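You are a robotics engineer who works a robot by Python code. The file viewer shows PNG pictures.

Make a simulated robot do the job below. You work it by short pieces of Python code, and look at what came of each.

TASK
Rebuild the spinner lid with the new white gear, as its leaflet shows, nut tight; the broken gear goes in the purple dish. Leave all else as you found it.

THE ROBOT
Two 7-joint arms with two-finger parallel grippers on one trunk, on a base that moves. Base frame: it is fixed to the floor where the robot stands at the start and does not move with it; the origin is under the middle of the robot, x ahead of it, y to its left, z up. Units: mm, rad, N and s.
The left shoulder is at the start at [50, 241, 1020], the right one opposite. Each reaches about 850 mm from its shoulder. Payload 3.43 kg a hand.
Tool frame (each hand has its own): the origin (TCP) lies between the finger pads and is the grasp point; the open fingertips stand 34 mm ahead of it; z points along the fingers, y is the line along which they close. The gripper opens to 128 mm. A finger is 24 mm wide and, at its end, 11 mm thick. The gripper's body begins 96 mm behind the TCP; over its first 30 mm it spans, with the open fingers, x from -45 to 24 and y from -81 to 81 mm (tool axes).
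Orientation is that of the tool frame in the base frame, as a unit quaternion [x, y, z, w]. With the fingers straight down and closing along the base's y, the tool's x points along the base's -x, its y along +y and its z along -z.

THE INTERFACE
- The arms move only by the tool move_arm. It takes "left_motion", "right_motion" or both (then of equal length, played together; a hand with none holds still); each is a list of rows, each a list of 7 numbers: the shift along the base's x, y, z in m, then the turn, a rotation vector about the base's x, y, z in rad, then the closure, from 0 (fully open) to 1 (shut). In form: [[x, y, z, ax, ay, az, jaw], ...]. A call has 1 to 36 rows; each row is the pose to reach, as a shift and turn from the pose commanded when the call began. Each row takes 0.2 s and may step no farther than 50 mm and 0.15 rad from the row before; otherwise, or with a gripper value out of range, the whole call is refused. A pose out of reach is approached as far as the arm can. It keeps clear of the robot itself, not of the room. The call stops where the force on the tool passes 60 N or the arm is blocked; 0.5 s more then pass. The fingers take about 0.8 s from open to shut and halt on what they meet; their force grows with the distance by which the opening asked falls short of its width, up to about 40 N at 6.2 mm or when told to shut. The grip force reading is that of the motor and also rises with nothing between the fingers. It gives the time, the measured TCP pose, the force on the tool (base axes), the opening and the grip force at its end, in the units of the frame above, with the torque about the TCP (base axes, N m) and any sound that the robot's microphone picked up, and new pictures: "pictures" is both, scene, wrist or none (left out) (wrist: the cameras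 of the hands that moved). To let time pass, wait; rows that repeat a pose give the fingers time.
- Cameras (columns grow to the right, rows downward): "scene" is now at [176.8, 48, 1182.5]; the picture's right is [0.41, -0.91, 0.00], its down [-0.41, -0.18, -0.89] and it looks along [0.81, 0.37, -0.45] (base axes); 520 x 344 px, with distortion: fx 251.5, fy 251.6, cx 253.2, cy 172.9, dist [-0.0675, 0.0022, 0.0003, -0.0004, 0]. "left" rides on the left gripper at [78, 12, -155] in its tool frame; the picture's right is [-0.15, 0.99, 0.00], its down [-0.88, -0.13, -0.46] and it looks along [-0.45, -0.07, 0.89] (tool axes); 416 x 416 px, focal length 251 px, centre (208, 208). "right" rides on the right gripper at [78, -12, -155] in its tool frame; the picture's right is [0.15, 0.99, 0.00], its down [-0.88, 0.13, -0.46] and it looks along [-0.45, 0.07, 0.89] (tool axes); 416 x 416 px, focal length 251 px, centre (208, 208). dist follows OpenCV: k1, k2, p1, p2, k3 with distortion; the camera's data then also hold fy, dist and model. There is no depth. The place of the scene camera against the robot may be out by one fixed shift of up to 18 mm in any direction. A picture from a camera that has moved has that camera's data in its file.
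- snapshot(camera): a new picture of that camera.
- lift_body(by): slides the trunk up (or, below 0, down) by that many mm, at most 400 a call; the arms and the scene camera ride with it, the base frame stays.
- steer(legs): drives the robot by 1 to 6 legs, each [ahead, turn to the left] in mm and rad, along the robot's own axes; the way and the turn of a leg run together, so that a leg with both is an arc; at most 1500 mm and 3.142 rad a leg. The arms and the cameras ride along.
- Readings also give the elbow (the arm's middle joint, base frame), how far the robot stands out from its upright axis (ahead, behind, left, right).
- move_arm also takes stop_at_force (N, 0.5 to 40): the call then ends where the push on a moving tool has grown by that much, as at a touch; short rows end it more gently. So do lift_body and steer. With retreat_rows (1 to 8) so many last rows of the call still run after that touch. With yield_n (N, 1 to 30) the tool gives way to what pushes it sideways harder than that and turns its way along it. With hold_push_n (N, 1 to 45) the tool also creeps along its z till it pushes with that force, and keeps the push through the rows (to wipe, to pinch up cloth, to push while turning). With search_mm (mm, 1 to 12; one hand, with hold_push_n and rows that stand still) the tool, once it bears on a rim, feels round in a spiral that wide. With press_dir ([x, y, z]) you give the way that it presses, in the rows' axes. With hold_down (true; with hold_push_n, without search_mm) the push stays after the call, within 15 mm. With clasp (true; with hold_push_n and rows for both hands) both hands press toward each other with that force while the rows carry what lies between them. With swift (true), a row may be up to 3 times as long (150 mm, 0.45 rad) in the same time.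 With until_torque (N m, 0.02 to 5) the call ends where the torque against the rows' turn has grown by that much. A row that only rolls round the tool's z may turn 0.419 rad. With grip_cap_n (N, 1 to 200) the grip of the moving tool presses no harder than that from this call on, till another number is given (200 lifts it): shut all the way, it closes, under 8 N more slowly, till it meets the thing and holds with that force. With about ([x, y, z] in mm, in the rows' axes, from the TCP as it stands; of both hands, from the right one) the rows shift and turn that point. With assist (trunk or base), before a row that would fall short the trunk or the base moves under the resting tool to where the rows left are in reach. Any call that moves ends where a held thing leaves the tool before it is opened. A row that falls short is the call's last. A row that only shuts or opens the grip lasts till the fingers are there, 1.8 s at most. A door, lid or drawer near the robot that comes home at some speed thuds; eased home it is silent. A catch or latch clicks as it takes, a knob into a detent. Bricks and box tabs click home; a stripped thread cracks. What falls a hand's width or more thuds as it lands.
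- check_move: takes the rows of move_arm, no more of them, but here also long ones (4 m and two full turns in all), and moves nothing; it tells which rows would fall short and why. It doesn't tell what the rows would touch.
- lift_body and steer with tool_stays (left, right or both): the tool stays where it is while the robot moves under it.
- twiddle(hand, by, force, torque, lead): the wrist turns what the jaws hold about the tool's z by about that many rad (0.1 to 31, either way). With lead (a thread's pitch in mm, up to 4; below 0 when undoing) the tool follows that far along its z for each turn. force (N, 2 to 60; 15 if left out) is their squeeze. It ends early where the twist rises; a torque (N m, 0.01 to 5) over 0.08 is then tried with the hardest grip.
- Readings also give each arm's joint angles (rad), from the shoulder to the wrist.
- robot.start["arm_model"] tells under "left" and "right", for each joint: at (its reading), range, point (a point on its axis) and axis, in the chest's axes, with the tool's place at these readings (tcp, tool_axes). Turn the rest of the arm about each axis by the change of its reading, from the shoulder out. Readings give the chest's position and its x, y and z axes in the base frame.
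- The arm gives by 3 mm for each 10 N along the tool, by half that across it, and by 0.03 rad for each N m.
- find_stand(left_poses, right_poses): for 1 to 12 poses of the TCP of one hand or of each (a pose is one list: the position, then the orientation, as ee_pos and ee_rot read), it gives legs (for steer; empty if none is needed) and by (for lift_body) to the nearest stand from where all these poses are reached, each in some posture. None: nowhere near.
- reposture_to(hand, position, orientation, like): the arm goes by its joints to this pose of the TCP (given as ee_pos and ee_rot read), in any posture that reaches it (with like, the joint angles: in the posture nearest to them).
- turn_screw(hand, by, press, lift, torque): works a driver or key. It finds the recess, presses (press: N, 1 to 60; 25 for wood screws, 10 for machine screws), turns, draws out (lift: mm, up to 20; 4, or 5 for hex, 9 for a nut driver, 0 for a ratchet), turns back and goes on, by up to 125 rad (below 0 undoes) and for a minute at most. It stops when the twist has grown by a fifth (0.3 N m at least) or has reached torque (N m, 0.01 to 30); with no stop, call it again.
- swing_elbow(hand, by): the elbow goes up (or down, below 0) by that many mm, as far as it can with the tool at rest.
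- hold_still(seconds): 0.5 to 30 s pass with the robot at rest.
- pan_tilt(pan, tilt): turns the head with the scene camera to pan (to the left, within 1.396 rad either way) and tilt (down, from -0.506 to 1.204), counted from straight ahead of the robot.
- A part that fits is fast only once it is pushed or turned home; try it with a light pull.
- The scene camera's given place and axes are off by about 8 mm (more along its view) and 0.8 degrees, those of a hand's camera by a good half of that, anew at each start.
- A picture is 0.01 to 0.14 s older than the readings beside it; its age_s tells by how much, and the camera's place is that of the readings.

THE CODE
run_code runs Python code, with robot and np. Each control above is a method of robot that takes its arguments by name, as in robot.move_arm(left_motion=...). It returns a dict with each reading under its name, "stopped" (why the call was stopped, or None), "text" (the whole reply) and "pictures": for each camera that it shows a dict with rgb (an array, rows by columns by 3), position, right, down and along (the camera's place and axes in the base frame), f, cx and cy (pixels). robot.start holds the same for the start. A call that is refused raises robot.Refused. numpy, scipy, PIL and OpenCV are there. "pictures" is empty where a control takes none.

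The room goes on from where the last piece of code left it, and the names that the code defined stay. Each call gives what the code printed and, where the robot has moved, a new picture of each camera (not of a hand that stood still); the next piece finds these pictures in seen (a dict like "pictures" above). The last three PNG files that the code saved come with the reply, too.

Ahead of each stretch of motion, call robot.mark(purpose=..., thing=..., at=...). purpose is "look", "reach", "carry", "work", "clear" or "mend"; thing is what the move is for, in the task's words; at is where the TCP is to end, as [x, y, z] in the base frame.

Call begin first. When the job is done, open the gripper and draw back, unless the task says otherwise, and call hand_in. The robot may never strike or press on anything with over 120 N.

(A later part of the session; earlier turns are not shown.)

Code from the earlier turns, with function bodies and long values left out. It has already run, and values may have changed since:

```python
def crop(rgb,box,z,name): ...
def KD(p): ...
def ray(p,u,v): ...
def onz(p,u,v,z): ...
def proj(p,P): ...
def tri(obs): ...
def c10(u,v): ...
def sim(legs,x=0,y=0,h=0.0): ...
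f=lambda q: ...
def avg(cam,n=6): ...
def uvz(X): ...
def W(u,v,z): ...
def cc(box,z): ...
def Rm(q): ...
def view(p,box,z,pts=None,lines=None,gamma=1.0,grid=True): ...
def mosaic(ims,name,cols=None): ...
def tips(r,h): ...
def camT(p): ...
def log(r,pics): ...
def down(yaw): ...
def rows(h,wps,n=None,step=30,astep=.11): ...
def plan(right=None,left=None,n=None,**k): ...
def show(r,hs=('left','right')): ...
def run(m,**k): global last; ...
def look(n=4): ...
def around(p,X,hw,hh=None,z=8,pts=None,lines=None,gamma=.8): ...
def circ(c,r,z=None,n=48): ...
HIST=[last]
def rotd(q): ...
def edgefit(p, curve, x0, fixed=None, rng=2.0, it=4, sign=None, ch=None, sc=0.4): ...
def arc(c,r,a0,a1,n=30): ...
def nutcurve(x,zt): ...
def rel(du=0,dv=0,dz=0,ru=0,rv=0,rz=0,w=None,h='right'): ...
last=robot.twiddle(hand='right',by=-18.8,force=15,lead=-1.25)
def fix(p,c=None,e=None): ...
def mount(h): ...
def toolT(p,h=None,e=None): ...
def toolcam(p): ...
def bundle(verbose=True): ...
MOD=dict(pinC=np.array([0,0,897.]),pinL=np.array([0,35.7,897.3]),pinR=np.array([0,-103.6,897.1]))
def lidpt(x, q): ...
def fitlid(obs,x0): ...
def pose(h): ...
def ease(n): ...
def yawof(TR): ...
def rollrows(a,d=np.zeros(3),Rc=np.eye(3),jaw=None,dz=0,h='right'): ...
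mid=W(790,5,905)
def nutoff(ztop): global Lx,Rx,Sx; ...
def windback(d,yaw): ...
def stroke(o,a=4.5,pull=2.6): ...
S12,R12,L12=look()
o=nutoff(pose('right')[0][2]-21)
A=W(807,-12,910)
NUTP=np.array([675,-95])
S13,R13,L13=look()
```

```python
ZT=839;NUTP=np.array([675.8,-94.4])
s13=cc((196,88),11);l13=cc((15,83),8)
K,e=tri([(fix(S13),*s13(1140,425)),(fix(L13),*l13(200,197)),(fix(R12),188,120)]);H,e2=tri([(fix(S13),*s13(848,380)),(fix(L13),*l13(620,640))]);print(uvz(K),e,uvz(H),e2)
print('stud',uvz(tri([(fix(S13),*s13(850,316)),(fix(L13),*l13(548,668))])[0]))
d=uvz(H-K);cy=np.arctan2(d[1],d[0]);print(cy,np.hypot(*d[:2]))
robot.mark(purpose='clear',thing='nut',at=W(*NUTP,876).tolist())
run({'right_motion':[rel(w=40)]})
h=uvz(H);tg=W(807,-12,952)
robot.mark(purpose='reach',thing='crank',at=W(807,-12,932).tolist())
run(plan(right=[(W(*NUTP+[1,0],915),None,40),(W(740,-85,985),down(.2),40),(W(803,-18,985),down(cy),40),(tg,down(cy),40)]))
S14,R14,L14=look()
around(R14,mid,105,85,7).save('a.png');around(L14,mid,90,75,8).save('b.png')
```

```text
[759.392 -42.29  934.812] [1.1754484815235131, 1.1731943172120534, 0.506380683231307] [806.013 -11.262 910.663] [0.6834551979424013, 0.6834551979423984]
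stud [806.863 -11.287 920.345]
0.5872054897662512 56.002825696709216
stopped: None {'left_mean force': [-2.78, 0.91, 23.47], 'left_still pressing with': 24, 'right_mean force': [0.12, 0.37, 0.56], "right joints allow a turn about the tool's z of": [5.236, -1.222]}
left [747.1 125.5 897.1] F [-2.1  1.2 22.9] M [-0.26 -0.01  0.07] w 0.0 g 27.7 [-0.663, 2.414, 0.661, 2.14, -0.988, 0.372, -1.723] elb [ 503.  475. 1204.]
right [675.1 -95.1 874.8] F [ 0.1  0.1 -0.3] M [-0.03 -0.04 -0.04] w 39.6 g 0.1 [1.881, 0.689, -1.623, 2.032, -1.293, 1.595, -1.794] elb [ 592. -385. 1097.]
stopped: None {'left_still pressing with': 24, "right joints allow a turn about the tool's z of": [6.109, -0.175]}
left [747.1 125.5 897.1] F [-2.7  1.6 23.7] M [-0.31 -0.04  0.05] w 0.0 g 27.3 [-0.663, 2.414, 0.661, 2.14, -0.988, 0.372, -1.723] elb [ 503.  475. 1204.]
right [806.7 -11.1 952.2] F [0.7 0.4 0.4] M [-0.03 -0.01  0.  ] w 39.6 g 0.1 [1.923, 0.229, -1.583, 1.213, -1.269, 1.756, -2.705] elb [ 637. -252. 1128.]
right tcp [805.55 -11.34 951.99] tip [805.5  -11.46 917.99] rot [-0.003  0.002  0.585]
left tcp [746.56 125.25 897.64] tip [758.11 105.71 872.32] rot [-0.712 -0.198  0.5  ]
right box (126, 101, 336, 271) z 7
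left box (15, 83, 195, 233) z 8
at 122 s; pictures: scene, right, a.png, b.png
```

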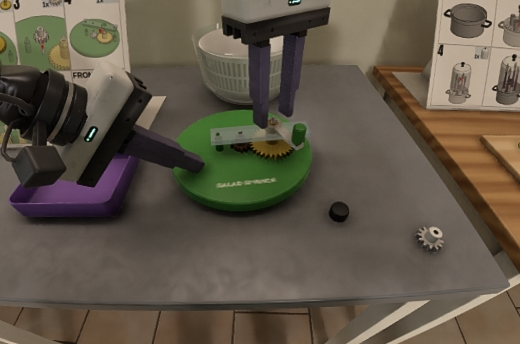

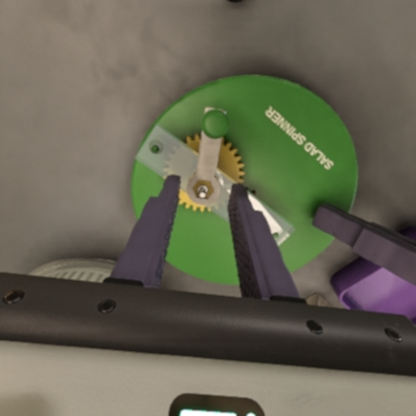

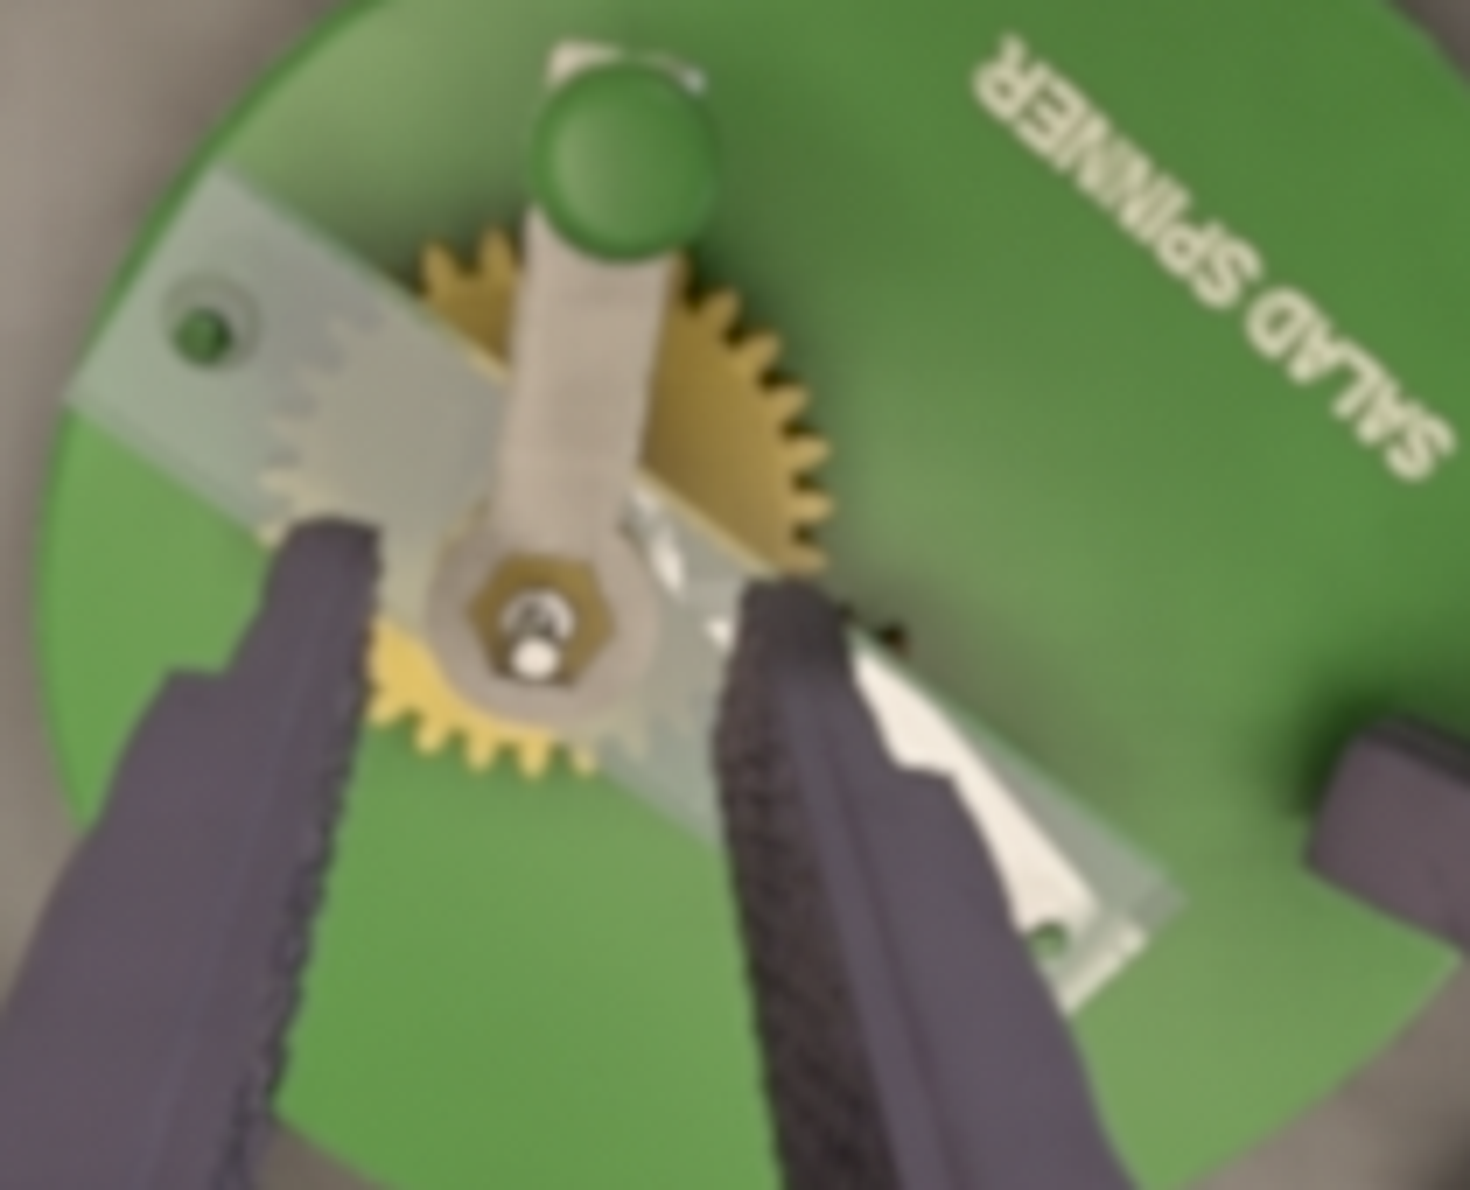

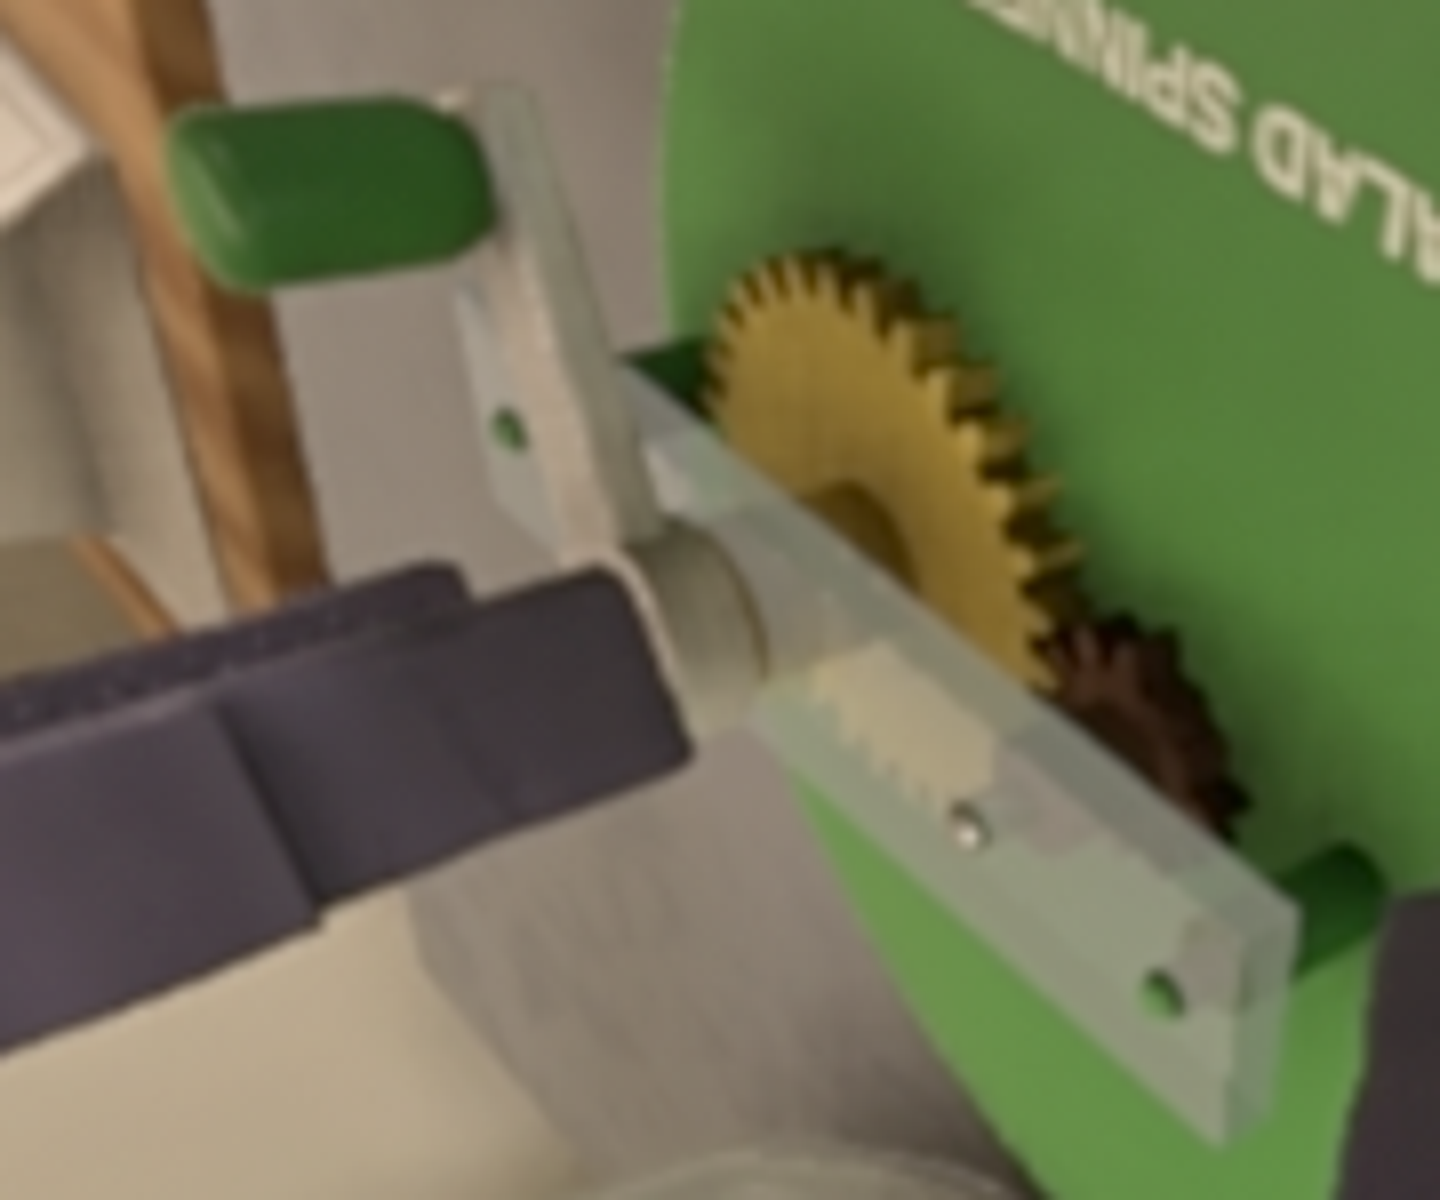

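```python
r14=cc((126,101),7);T=fix(toolcam(R14));pr,Rr=pose('right')
hb=onz(T,*r14(541,621),pr[2]-909);st=onz(T,*r14(536,659),pr[2]-920.3);kn=onz(T,*r14(623,168),pr[2]-935);print(hb,st,kn)
o=Rr@(hb*[1,1,0]);d=o*[1,1,0]+[0,0,932.5-pr[2]];print(uvz(d))
robot.mark(purpose='reach',thing='crank',at=(pr+d).tolist())
run({'right_motion':[[*(d*[1,1,x]/1000),0,0,0,1-w/128] for x,w in((.45,38),(.85,34),(1,31),(1,0))]})
S15,R15,L15=look();G_crank=pose('right')
robot.mark(purpose='work',thing='crank (draw it off the shaft)',at=(pr+d+[0,0,32]).tolist())
run({'right_motion':[rel(0,0,z) for z in(4,9,14,22,32)]},stop_at_force=10)
S16,R16,L16=look()
mosaic([around(toolcam(p_),[20,0,34],60,70,6) for p_ in(R15,R16)],'a.png');around(L16,mid+[0,0,12],90,75,8).save('b.png');around(S16,W(795,0,910),70,45,11).save('c.png')
```

```text
[-0.778 -1.039 43.097] [-0.817 -1.49  31.797] [56.131 -1.24  17.097]
[  1.222  -0.437 -19.597]
stopped: None {'left_still pressing with': 24, "right joints allow a turn about the tool's z of": [6.109, -0.349]}
left [747.2 125.5 897.1] F [-2.1  2.5 23. ] M [-0.26 -0.04  0.05] w 0.0 g 27.4 [-0.663, 2.414, 0.661, 2.14, -0.988, 0.372, -1.724] elb [ 503.  475. 1204.]
right [807.4 -12.9 934.1] F [-0.3 -0.1  1. ] M [-0.03  0.02  0.01] w 28.6 g 40.0 [1.894, 0.244, -1.595, 1.25, -1.29, 1.723, -2.691] elb [ 640. -255. 1120.]
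right tcp [807.11 -13.16 933.89] tip [807.1  -13.33 899.89] rot [-0.005  0.002  0.583]
left tcp [746.55 125.26 897.62] tip [758.09 105.72 872.3 ] rot [-0.712 -0.198  0.5  ]
stopped: None {'left_still pressing with': 24, "right joints allow a turn about the tool's z of": [6.109, -0.175]}
left [747.2 125.5 897.1] F [-2.4  2.4 24.5] M [-0.26 -0.02  0.08] w 0.0 g 27.5 [-0.663, 2.414, 0.661, 2.14, -0.988, 0.372, -1.724] elb [ 503.  475. 1204.]
right [807.4 -13.2 964.8] F [-0.4  0.7 -0.3] M [ 0.02 -0.02  0.  ] w 28.6 g 39.8 [1.939, 0.22, -1.569, 1.183, -1.267, 1.782, -2.719] elb [ 637. -251. 1133.]
right tcp [808.09 -12.27 966.  ] tip [808.18 -12.34 932.  ] rot [-0.003 -0.002  0.583]
left tcp [746.56 125.22 897.64] tip [758.1  105.68 872.33] rot [-0.712 -0.198  0.5  ]
right box (148, 99, 268, 239) z 6
right box (148, 99, 268, 239) z 6
left box (4, 87, 184, 237) z 8
scene box (196, 82, 336, 172) z 11
at 126 s; pictures: scene, right, a.png, b.png, c.png
```

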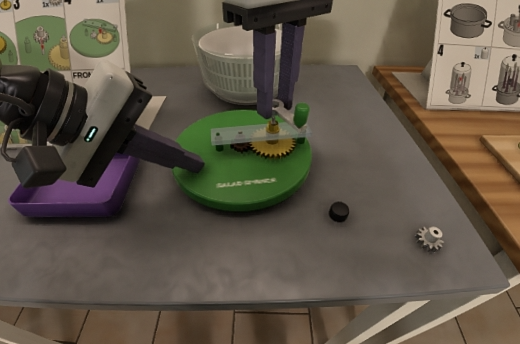

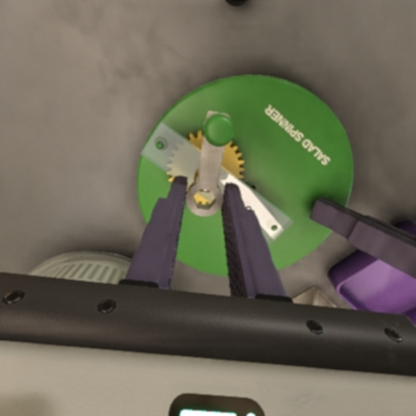

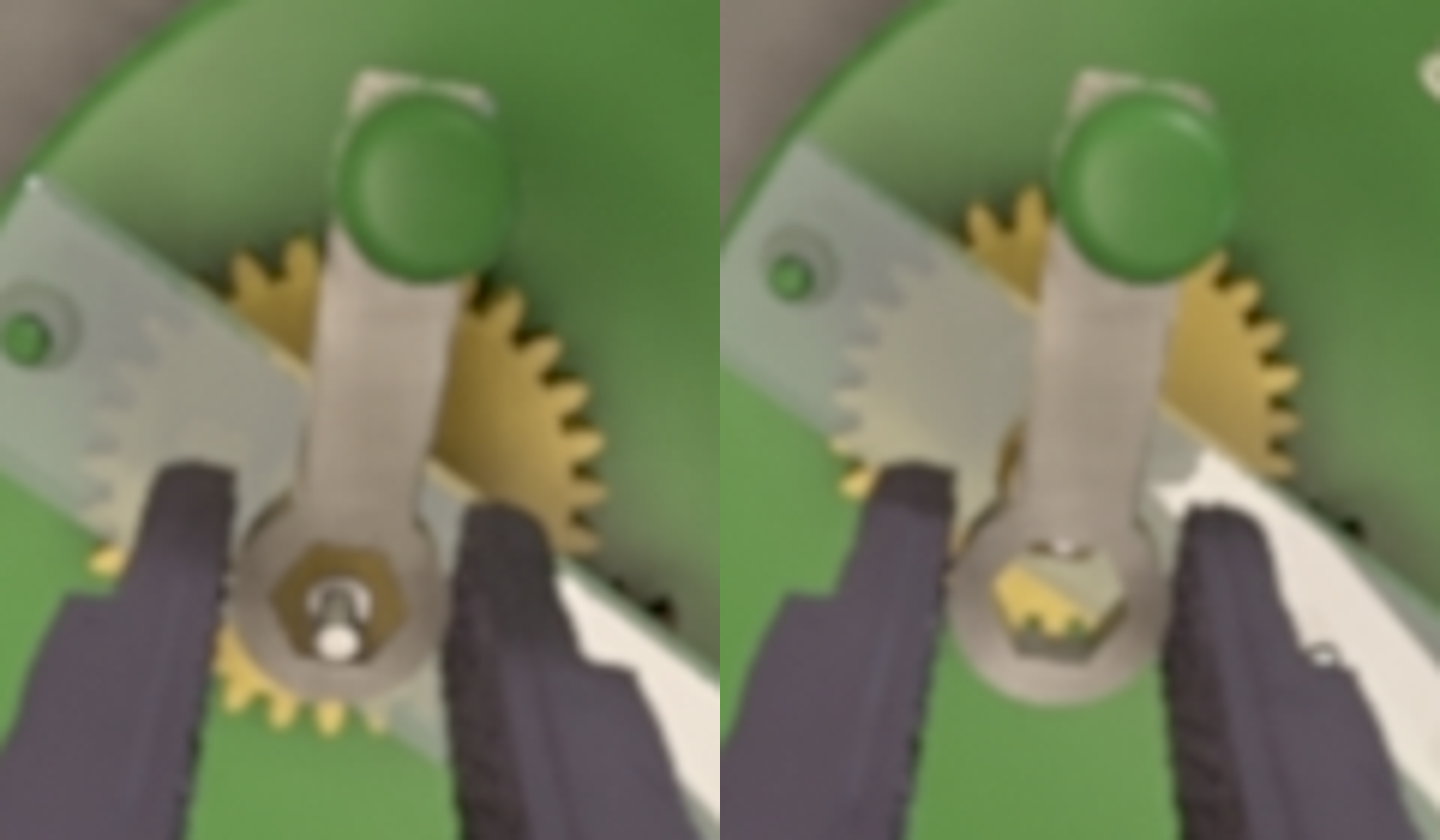

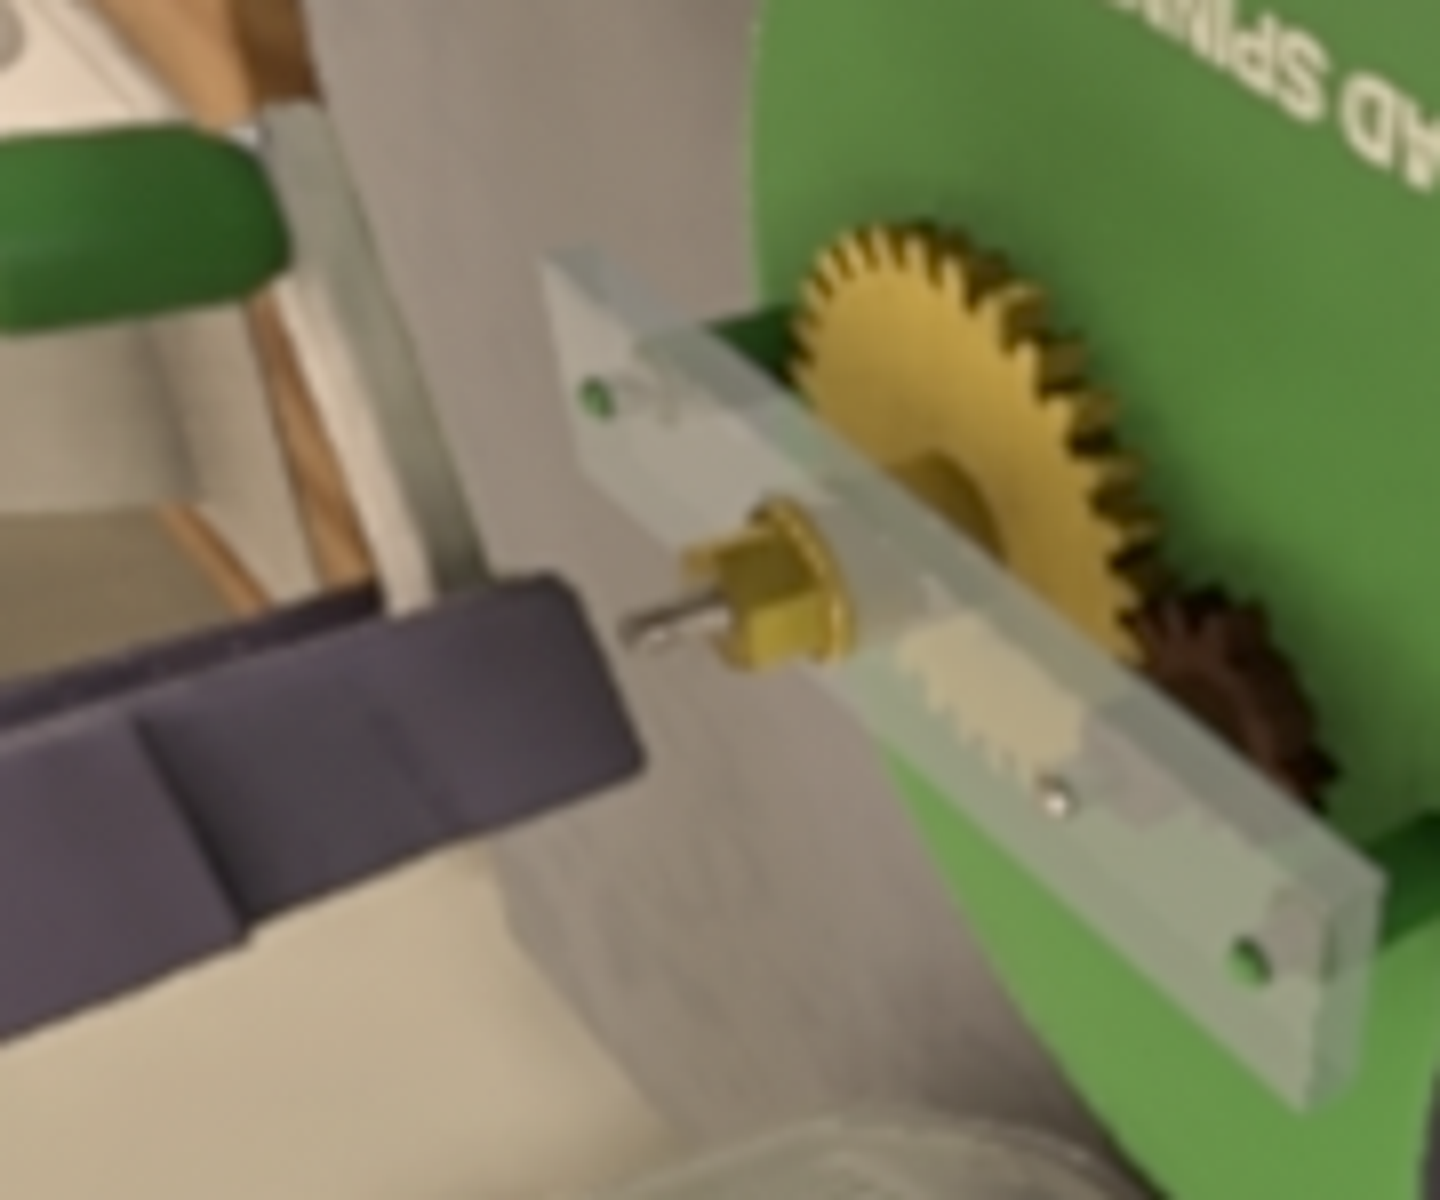

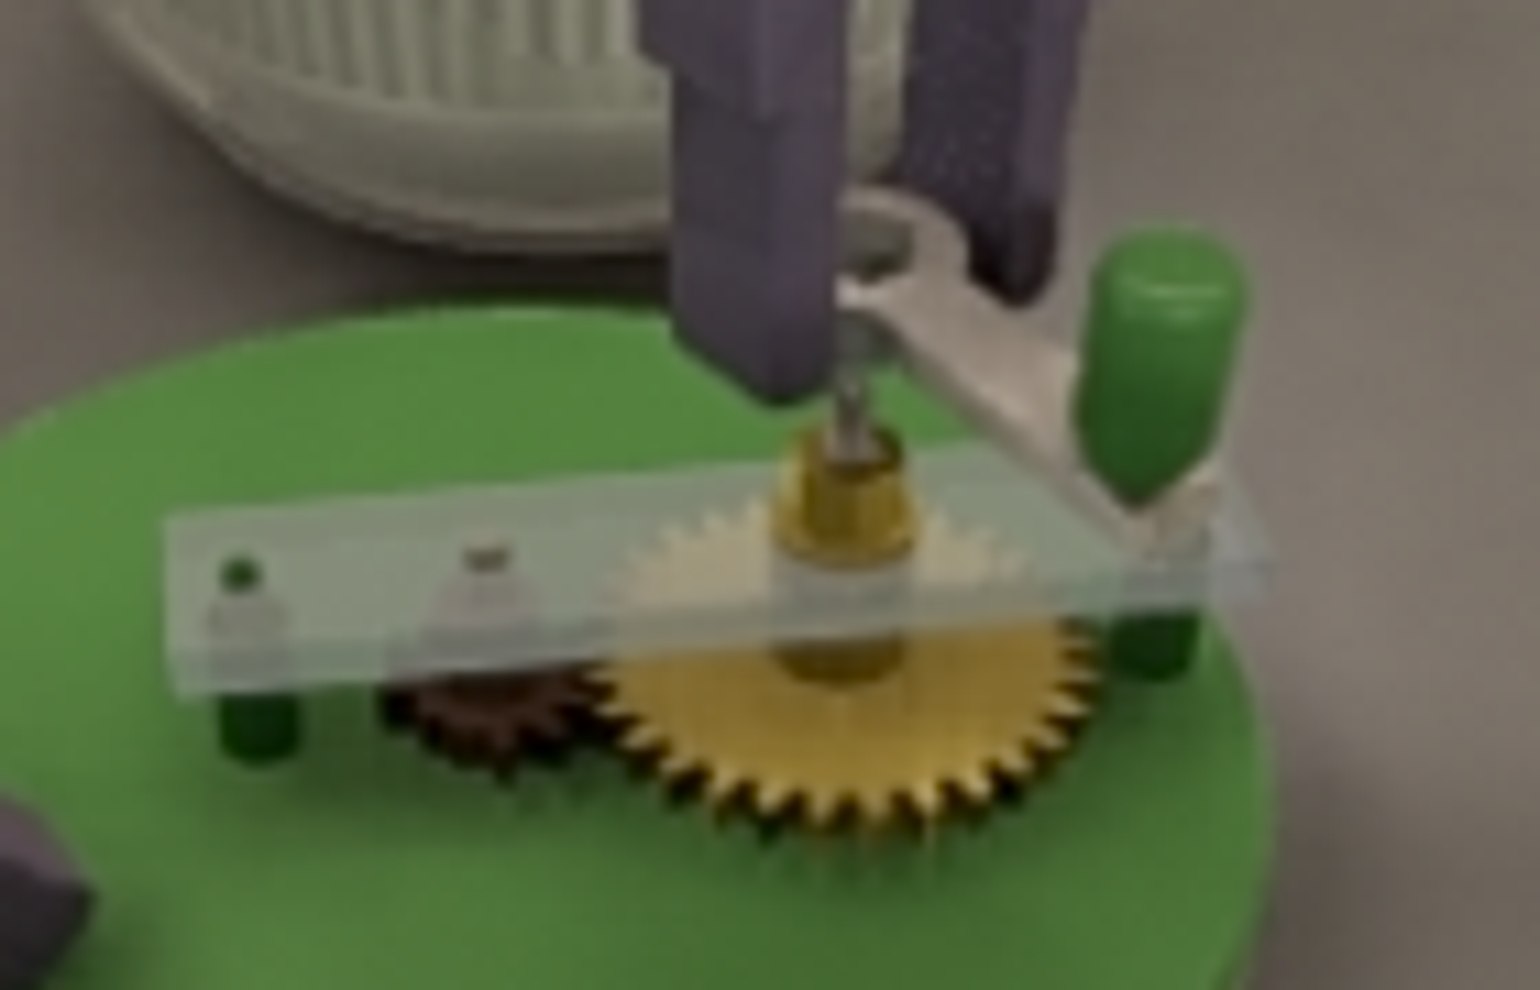

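```python
CRP=np.array([730,-165])
robot.mark(purpose='carry',thing='crank',at=W(*CRP,876).tolist())
run(plan(right=[(W(780,-70,970),None,None),(W(738,-150,940),down(.3),None),(W(*CRP,884),down(.3),None)]))
run({'right_motion':[rel(0,0,-z) for z in np.arange(2.5,16,2.5)]},stop_at_force=2.5)
S17,R17,L17=look();P_crank=pose('right')
robot.mark(purpose='clear',thing='crank',at=W(*CRP,876).tolist())
run({'right_motion':[rel(w=44)]})
S18,R18,L18=look()
mosaic([around(toolcam(p_),[20,0,34],60,70,6) for p_ in(R17,R18)],'a.png')
mosaic([around(p_,W(705,-172,855),40,40,9) for p_ in(S17,S18)],'b.png')
```

```text
stopped: None {'left_still pressing with': 24, "right joints allow a turn about the tool's z of": [5.585, -0.524]}
left [747.2 125.5 897.1] F [-2.2  2.6 23.4] M [-0.26 -0.05  0.  ] w 0.0 g 27.7 [-0.663, 2.412, 0.663, 2.14, -0.986, 0.374, -1.724] elb [ 503.  475. 1204.]
right [ 728.8 -164.5  884.3] F [-0.2 -0.2  0.3] M [ 0.01  0.02 -0.01] w 28.6 g 40.4 [1.885, 0.82, -1.656, 1.862, -1.318, 1.653, -2.391] elb [ 567. -414. 1090.]
stopped: stopped in row 6 (right hand): the force on the tool changed by as much as was asked; the commanded pose now lies on the row's line, as far along as the tool got {'left_still pressing with': 24, "right joints allow a turn about the tool's z of": [5.585, -0.524], 'stopped in row 6 (right hand)': "the force on the tool changed by as much as was asked; the commanded pose now lies on the row's line, as far along as the tool got"}
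left [747.2 125.5 897.1] F [-1.7  1.5 22.9] M [-0.29 -0.07 -0.01] w 0.0 g 27.9 [-0.663, 2.412, 0.663, 2.14, -0.986, 0.374, -1.724] elb [ 503.  475. 1204.]
right [ 728.3 -164.6  875. ] F [0.4 0.6 0.4] M [0.   0.04 0.04] w 28.6 g 40.0 [1.868, 0.824, -1.662, 1.869, -1.333, 1.637, -2.389] elb [ 570. -416. 1086.]
right tcp [ 729.12 -165.2   872.98] tip [ 728.9  -165.2   838.99] rot [0.001 0.007 0.303]
left tcp [746.58 125.28 897.65] tip [758.12 105.73 872.34] rot [-0.712 -0.198  0.5  ]
stopped: None {'left_mean force': [-2.57, 1.31, 23.38], 'left_still pressing with': 24, 'right_mean force': [-0.13, -0.02, 0.3], "right joints allow a turn about the tool's z of": [5.585, -0.524]}
left [747.2 125.5 897.1] F [-2.1  1.9 23.4] M [-0.29 -0.03  0.06] w 0.0 g 27.5 [-0.663, 2.412, 0.663, 2.14, -0.986, 0.374, -1.724] elb [ 503.  475. 1204.]
right [ 728.2 -164.7  874.8] F [-0.2 -0.2  0.1] M [-0.02  0.05  0.02] w 43.8 g 0.0 [1.868, 0.826, -1.662, 1.873, -1.335, 1.635, -2.389] elb [ 568. -418. 1088.]
right tcp [ 728.96 -165.25  872.81] tip [ 728.8  -165.25  838.81] rot [0.001 0.005 0.303]
left tcp [746.58 125.29 897.64] tip [758.11 105.74 872.33] rot [-0.712 -0.198  0.5  ]
right box (148, 99, 268, 239) z 6
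right box (148, 99, 268, 239) z 6
scene box (345, 149, 425, 229) z 9
scene box (345, 149, 425, 229) z 9
at 131 s; pictures: scene, right, a.png, b.png
```

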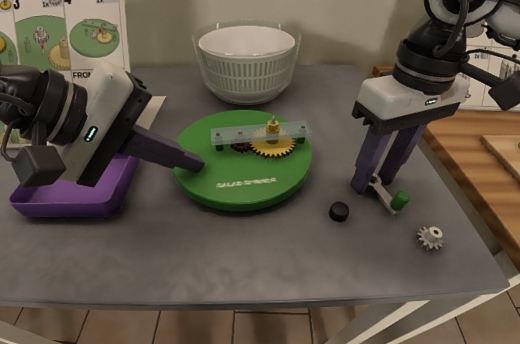

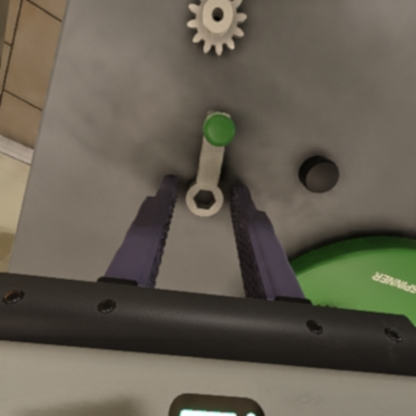

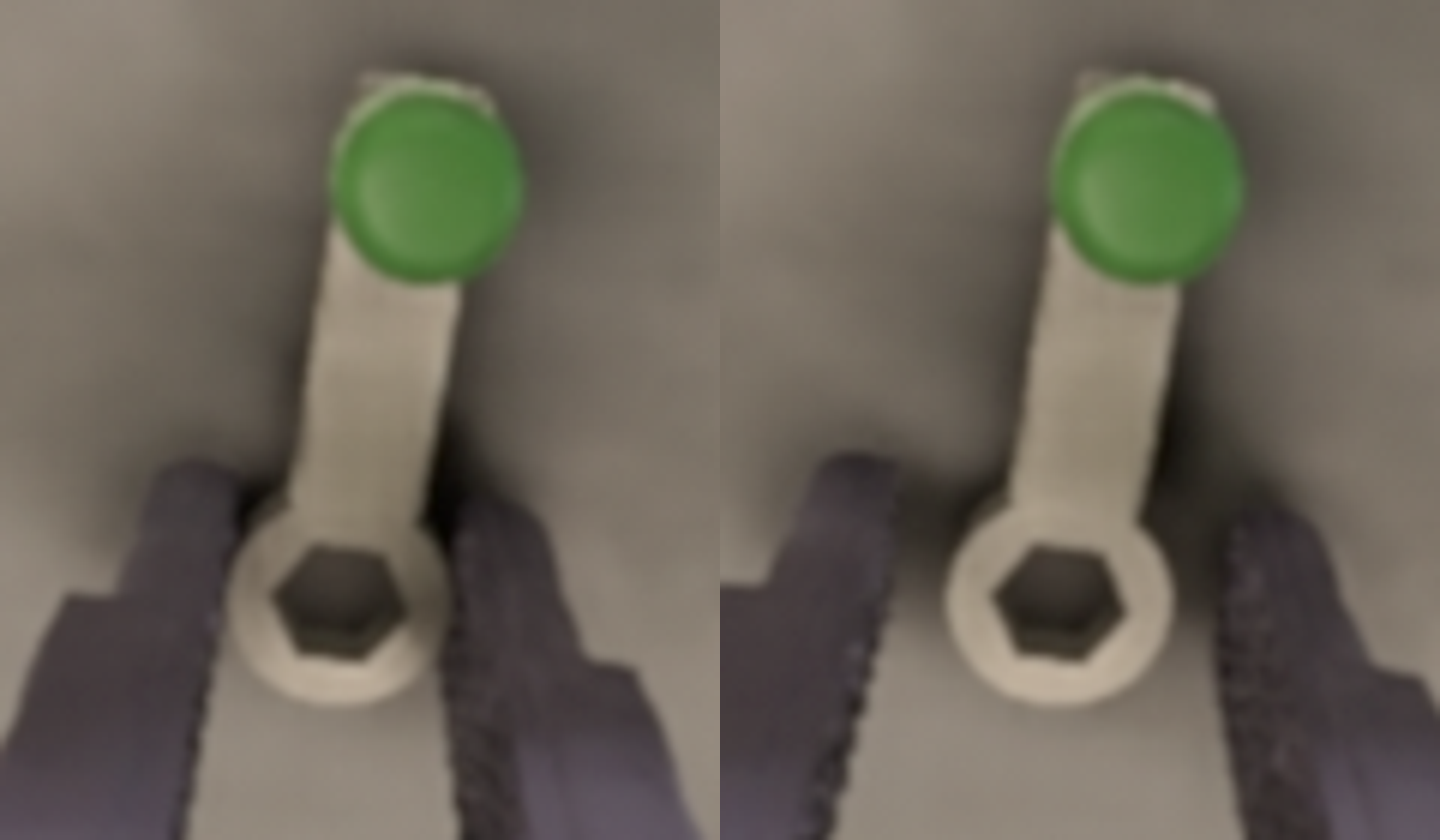

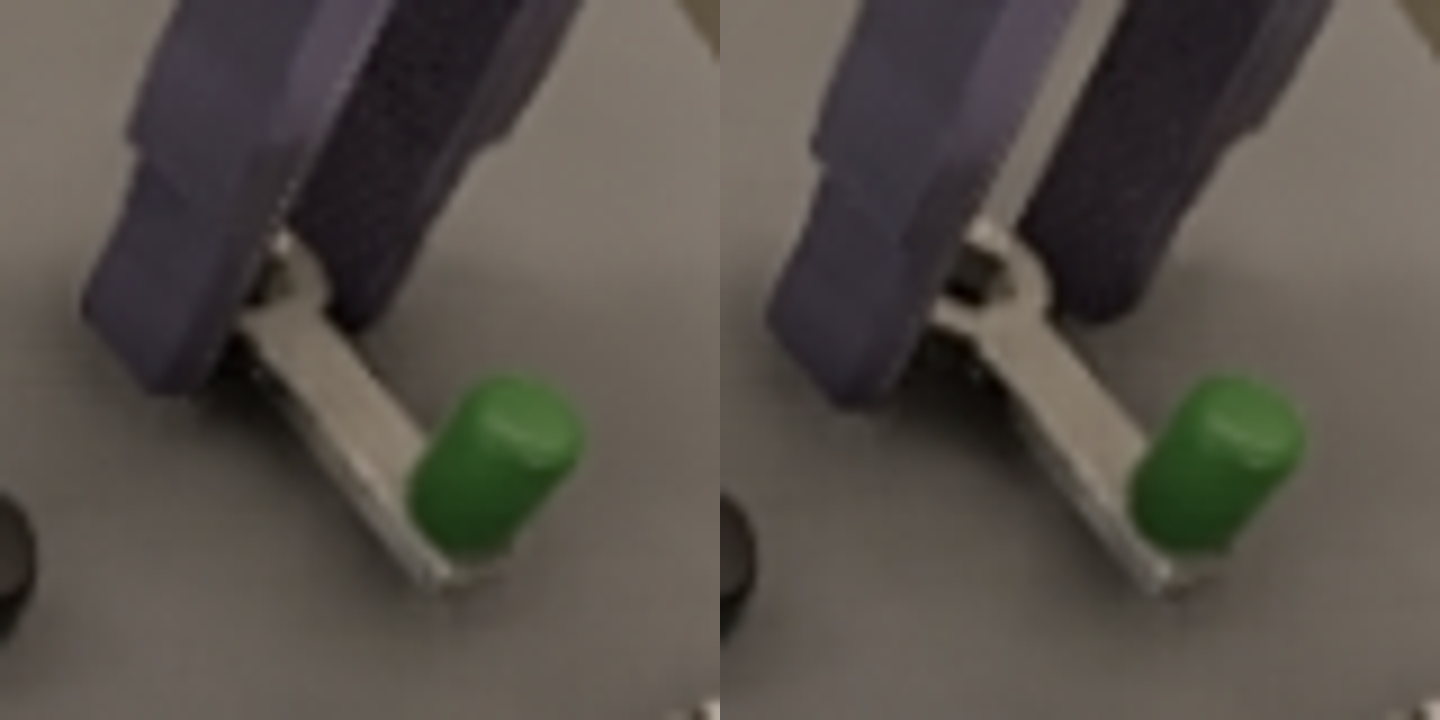

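```python
LID=np.array([802.8,40.7,.078])
B=lidpt(LID,[0,-32,938]);by=LID[2]-np.pi/2;b=uvz(B)
m=plan(right=[(W(731,-163,915),None,None),(W(790,-60,985),down(by*.7),48),(W(b[0],b[1]-3,975),down(by),48),(B,down(by),48)],astep=.12)
t=robot.check_move(**m)['text'];print(len(m['right_motion']),t)
print(robot.check_move(**plan(right=[(B-[0,0,17],down(by),48)]))['text'])
def steps(m):
    for k,v in m.items():
        v=np.vstack([np.zeros(7),v]);print(k,len(v)-1,np.linalg.norm(np.diff(v[:,:3],axis=0),axis=1).max(),np.linalg.norm(np.diff(v[:,3:6],axis=0),axis=1).max())
steps(m)
_plan=plan
def plan(right=None,left=None,n=None,**k):
    m=_plan(right,left,n,**k)
    while True:
        w=0
        for v in m.values():
            n=len(v);v=np.vstack([np.zeros(7),v]);w=max(w,np.linalg.norm(np.diff(v[:,:3],axis=0),axis=1).max()/.048,np.linalg.norm(np.diff(v[:,3:6],axis=0),axis=1).max()/.146)
        if w<=1: return m
        m=_plan(right,left,int(np.ceil(n*w)),**k)
m=plan(right=[(W(731,-163,915),None,None),(W(790,-60,985),down(by*.7),48),(W(b[0],b[1]-3,975),down(by),48),(B,down(by),48)],astep=.12);steps(m)
if t.startswith('every'):
    robot.mark(purpose='reach',thing='bridge',at=(B-[0,0,16]).tolist())
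    run(m)
    S19,R19,L19=look()
    pts=np.array([lidpt(LID,q) for q in list(MOD.values())+[[0,-52.5,920.3]]])
    around(R19,lidpt(LID,[0,-25,897]),65,100,7,pts).save('a.png');around(L19,mid,90,75,8,pts).save('b.png')
```

```text
19 every row is in reach
every row is in reach
right_motion 19 0.023064145731224533 0.17723798485679934
right_motion 24 0.018158031915500614 0.1399969772827602
stopped: None {'left_still pressing with': 24, "right joints allow a turn about the tool's z of": [4.014, -2.269]}
left [747.2 125.5 897.1] F [-1.8  1.2 22.7] M [-0.26 -0.05  0.03] w 0.0 g 27.1 [-0.665, 2.414, 0.661, 2.14, -0.988, 0.372, -1.724] elb [ 503.  475. 1204.]
right [805.9   8.1 937.3] F [ 0.3 -0.2 -0.5] M [ 0.02 -0.01 -0.04] w 46.7 g 0.1 [2.005, 0.175, -1.772, 1.199, -1.131, 1.614, -0.642] elb [ 631. -235. 1149.]
right tcp [807.62   9.26 937.68] tip [807.79   9.34 903.68] rot [ 0.005 -0.002 -1.494]
left tcp [746.55 125.26 897.63] tip [758.08 105.71 872.31] rot [-0.712 -0.198  0.499]
right box (137, 82, 267, 282) z 7
left box (15, 83, 195, 233) z 8
at 136 s; pictures: scene, right, a.png, b.png
```

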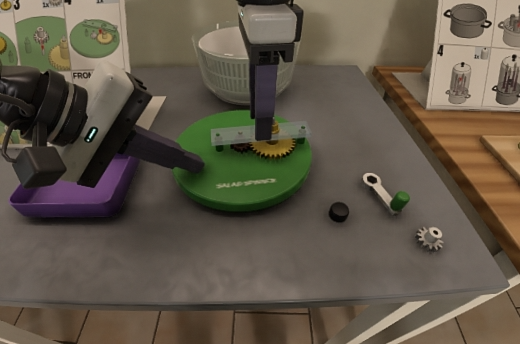

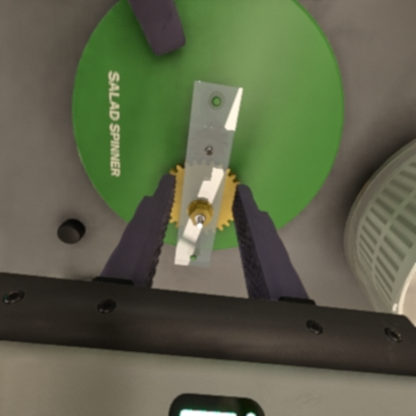

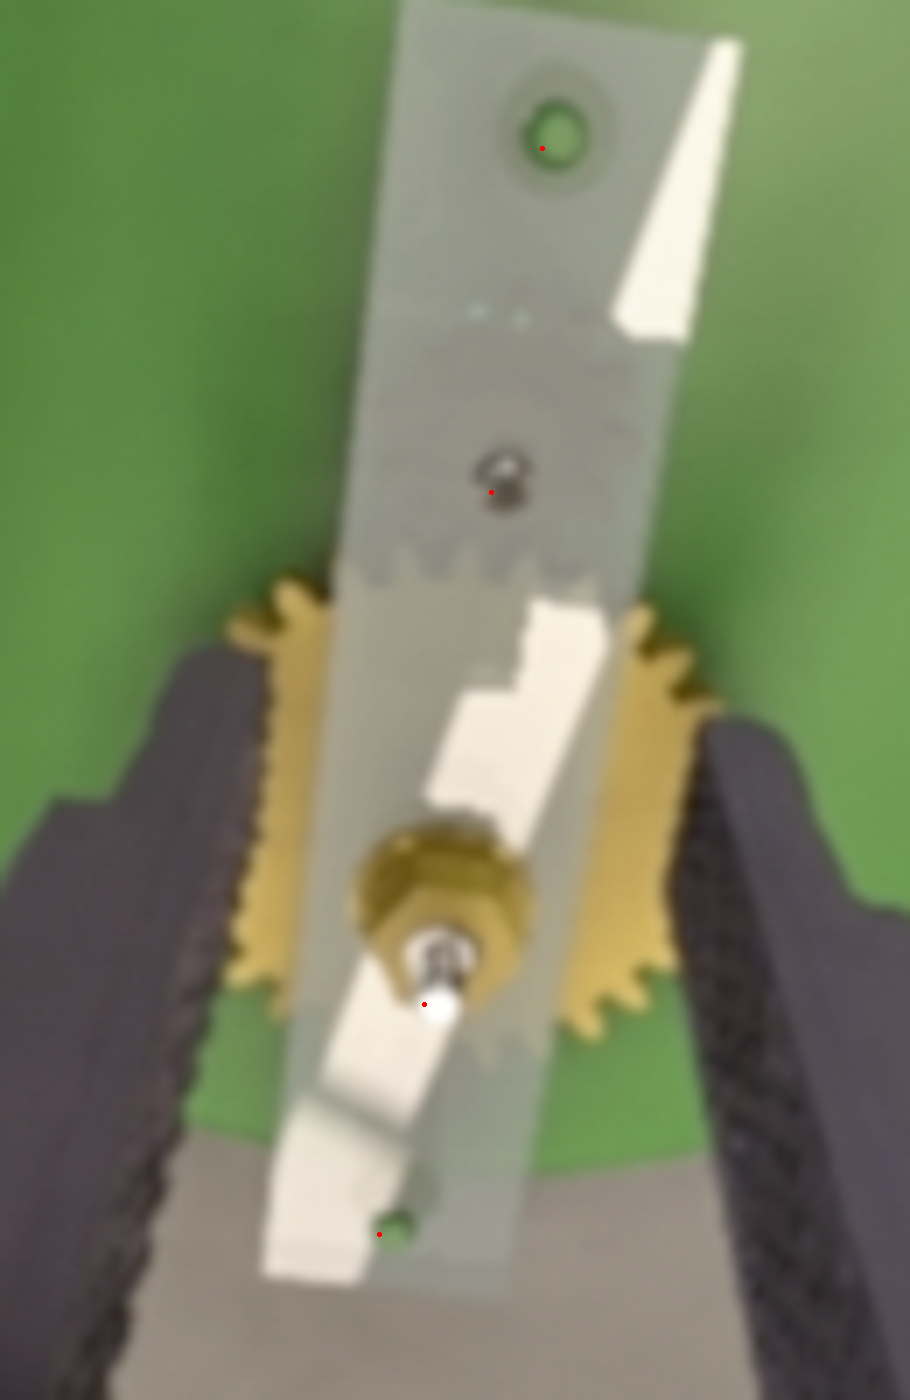

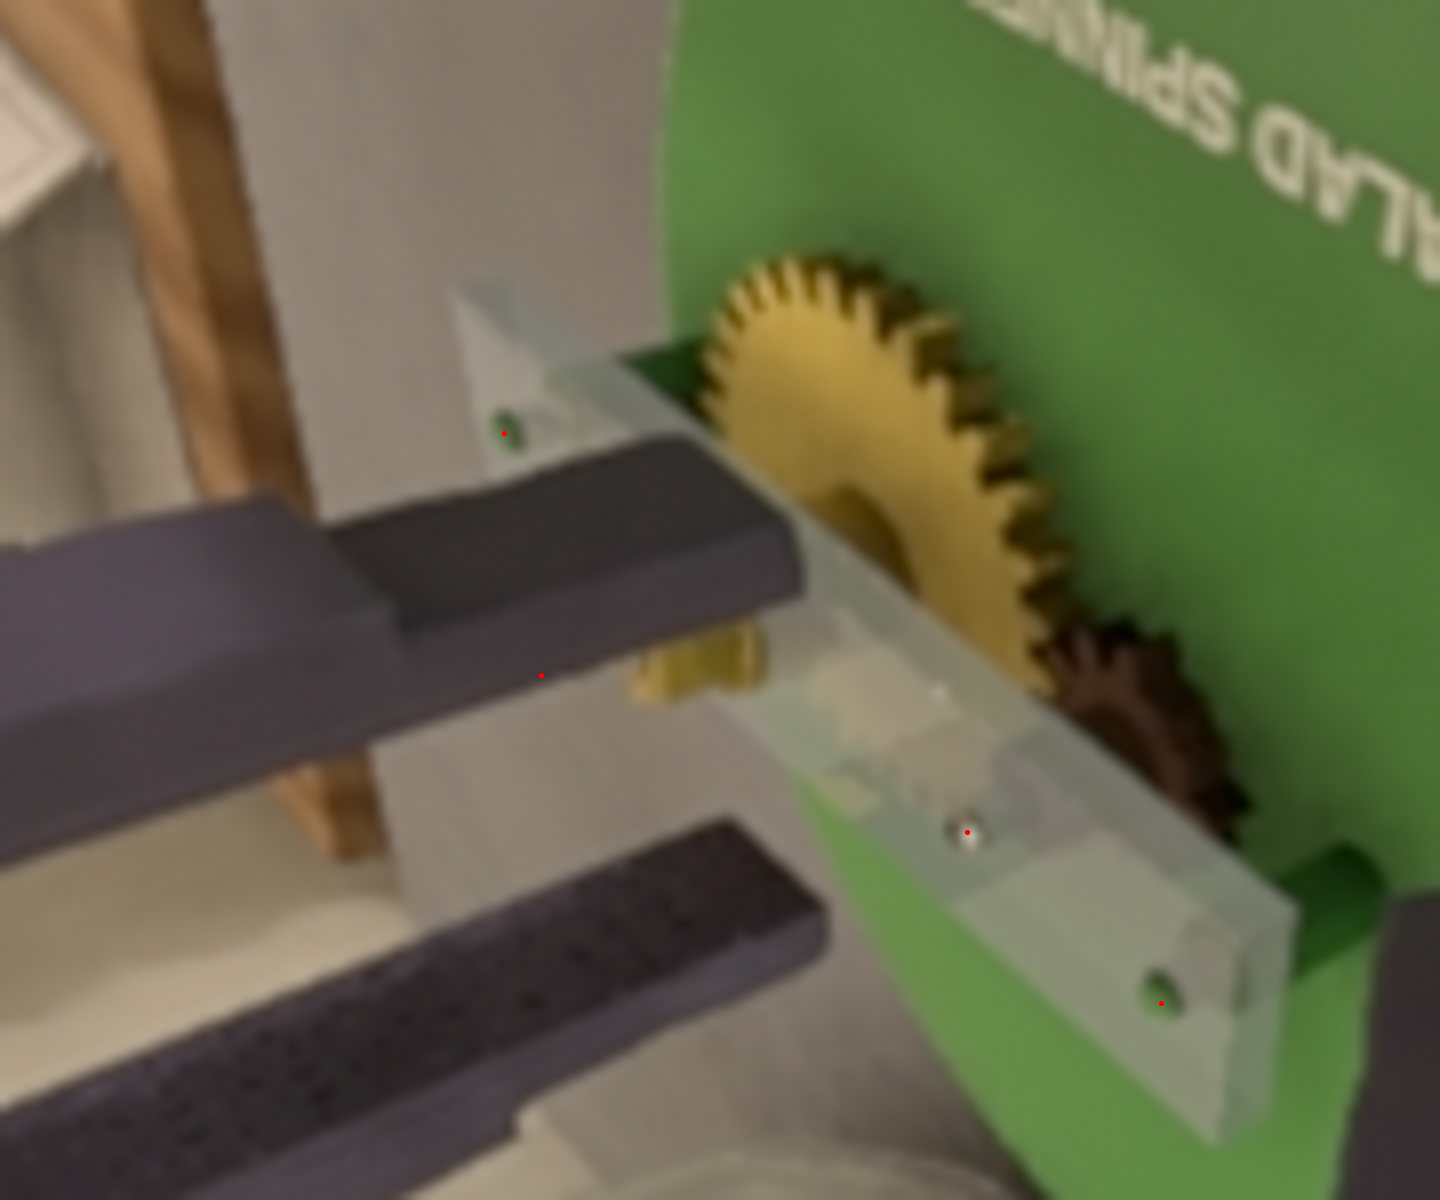

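```python
r19=cc((137,82),7);T=fix(toolcam(R19));pr,Rr=pose('right');zz=pr[2]-897.2
q=np.array([onz(T,*r19(*x),zz) for x in((556,136),(505,488),(394,1232))]);print(q,(q[0,1]-q[2,1])/139.3)
oy=np.interp(0,q[::-1,0],q[::-1,1]);ang=-(q[0,1]-q[2,1])/139.3
d=Rr@np.array([0,oy,0])*[1,1,0]+[0,0,921-pr[2]];print(uvz(d),ang)
run({'right_motion':[[*(d*[1,1,x]/1000),0,0,ang,1-w/128] for x,w in((.45,45),(.85,41),(1,37),(1,0))]})
S20,R20,L20=look();G_br=pose('right')
robot.mark(purpose='work',thing='bridge (draw it off the posts)',at=(pr+d+[0,0,44]).tolist())
run({'right_motion':[rel(0,0,z) for z in(4,9,14)]},stop_at_force=12)
S21,R21,L21=look()
mosaic([around(toolcam(p_),[8,0,26],45,112,6) for p_ in(R20,R21)],'a.png');around(L21,mid,90,75,8).save('b.png')
```

```text
[[ 68.728  -1.568  40.29 ]
 [ 32.514  -1.207  40.29 ]
 [-71.059  -0.61   40.29 ]] -0.006878961369519138
[ -1.017  -0.078 -16.49 ] 0.006878961369519138
stopped: None {'left_still pressing with': 24, "right joints allow a turn about the tool's z of": [4.014, -2.443]}
left [747.2 125.5 897.1] F [-2.6  1.9 23.3] M [-0.3   0.01  0.  ] w 0.0 g 27.7 [-0.665, 2.414, 0.661, 2.14, -0.988, 0.372, -1.724] elb [ 503.  475. 1204.]
right [806.5   7.9 921.7] F [-0.1  0.7 -0.4] M [-0.02 -0.03 -0.02] w 32.9 g 39.9 [2.0, 0.182, -1.806, 1.236, -1.122, 1.569, -0.639] elb [ 634. -235. 1147.]
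right tcp [804.62   8.03 921.17] tip [804.75   8.14 887.17] rot [ 0.005 -0.001 -1.488]
left tcp [746.53 125.24 897.62] tip [758.06 105.7  872.3 ] rot [-0.712 -0.198  0.499]
stopped: None {'left_still pressing with': 24, "right joints allow a turn about the tool's z of": [4.014, -2.443]}
left [747.1 125.5 897.1] F [-2.2  2.2 24.2] M [-0.28 -0.03  0.02] w 0.0 g 28.0 [-0.665, 2.414, 0.661, 2.14, -0.988, 0.372, -1.724] elb [ 503.  475. 1204.]
right [805.4   9.2 934.7] F [ 0.   0.  -0.7] M [-0.    0.02  0.01] w 32.9 g 40.0 [2.016, 0.175, -1.794, 1.215, -1.112, 1.595, -0.646] elb [ 629. -239. 1150.]
right tcp [805.72   8.63 933.46] tip [805.87   8.79 899.46] rot [ 0.007  0.    -1.489]
left tcp [746.56 125.24 897.65] tip [758.08 105.68 872.33] rot [-0.712 -0.198  0.499]
right box (161, 76, 251, 300) z 6
right box (161, 76, 251, 300) z 6
left box (15, 83, 195, 233) z 8
at 138 s; pictures: scene, right, a.png, b.png
```

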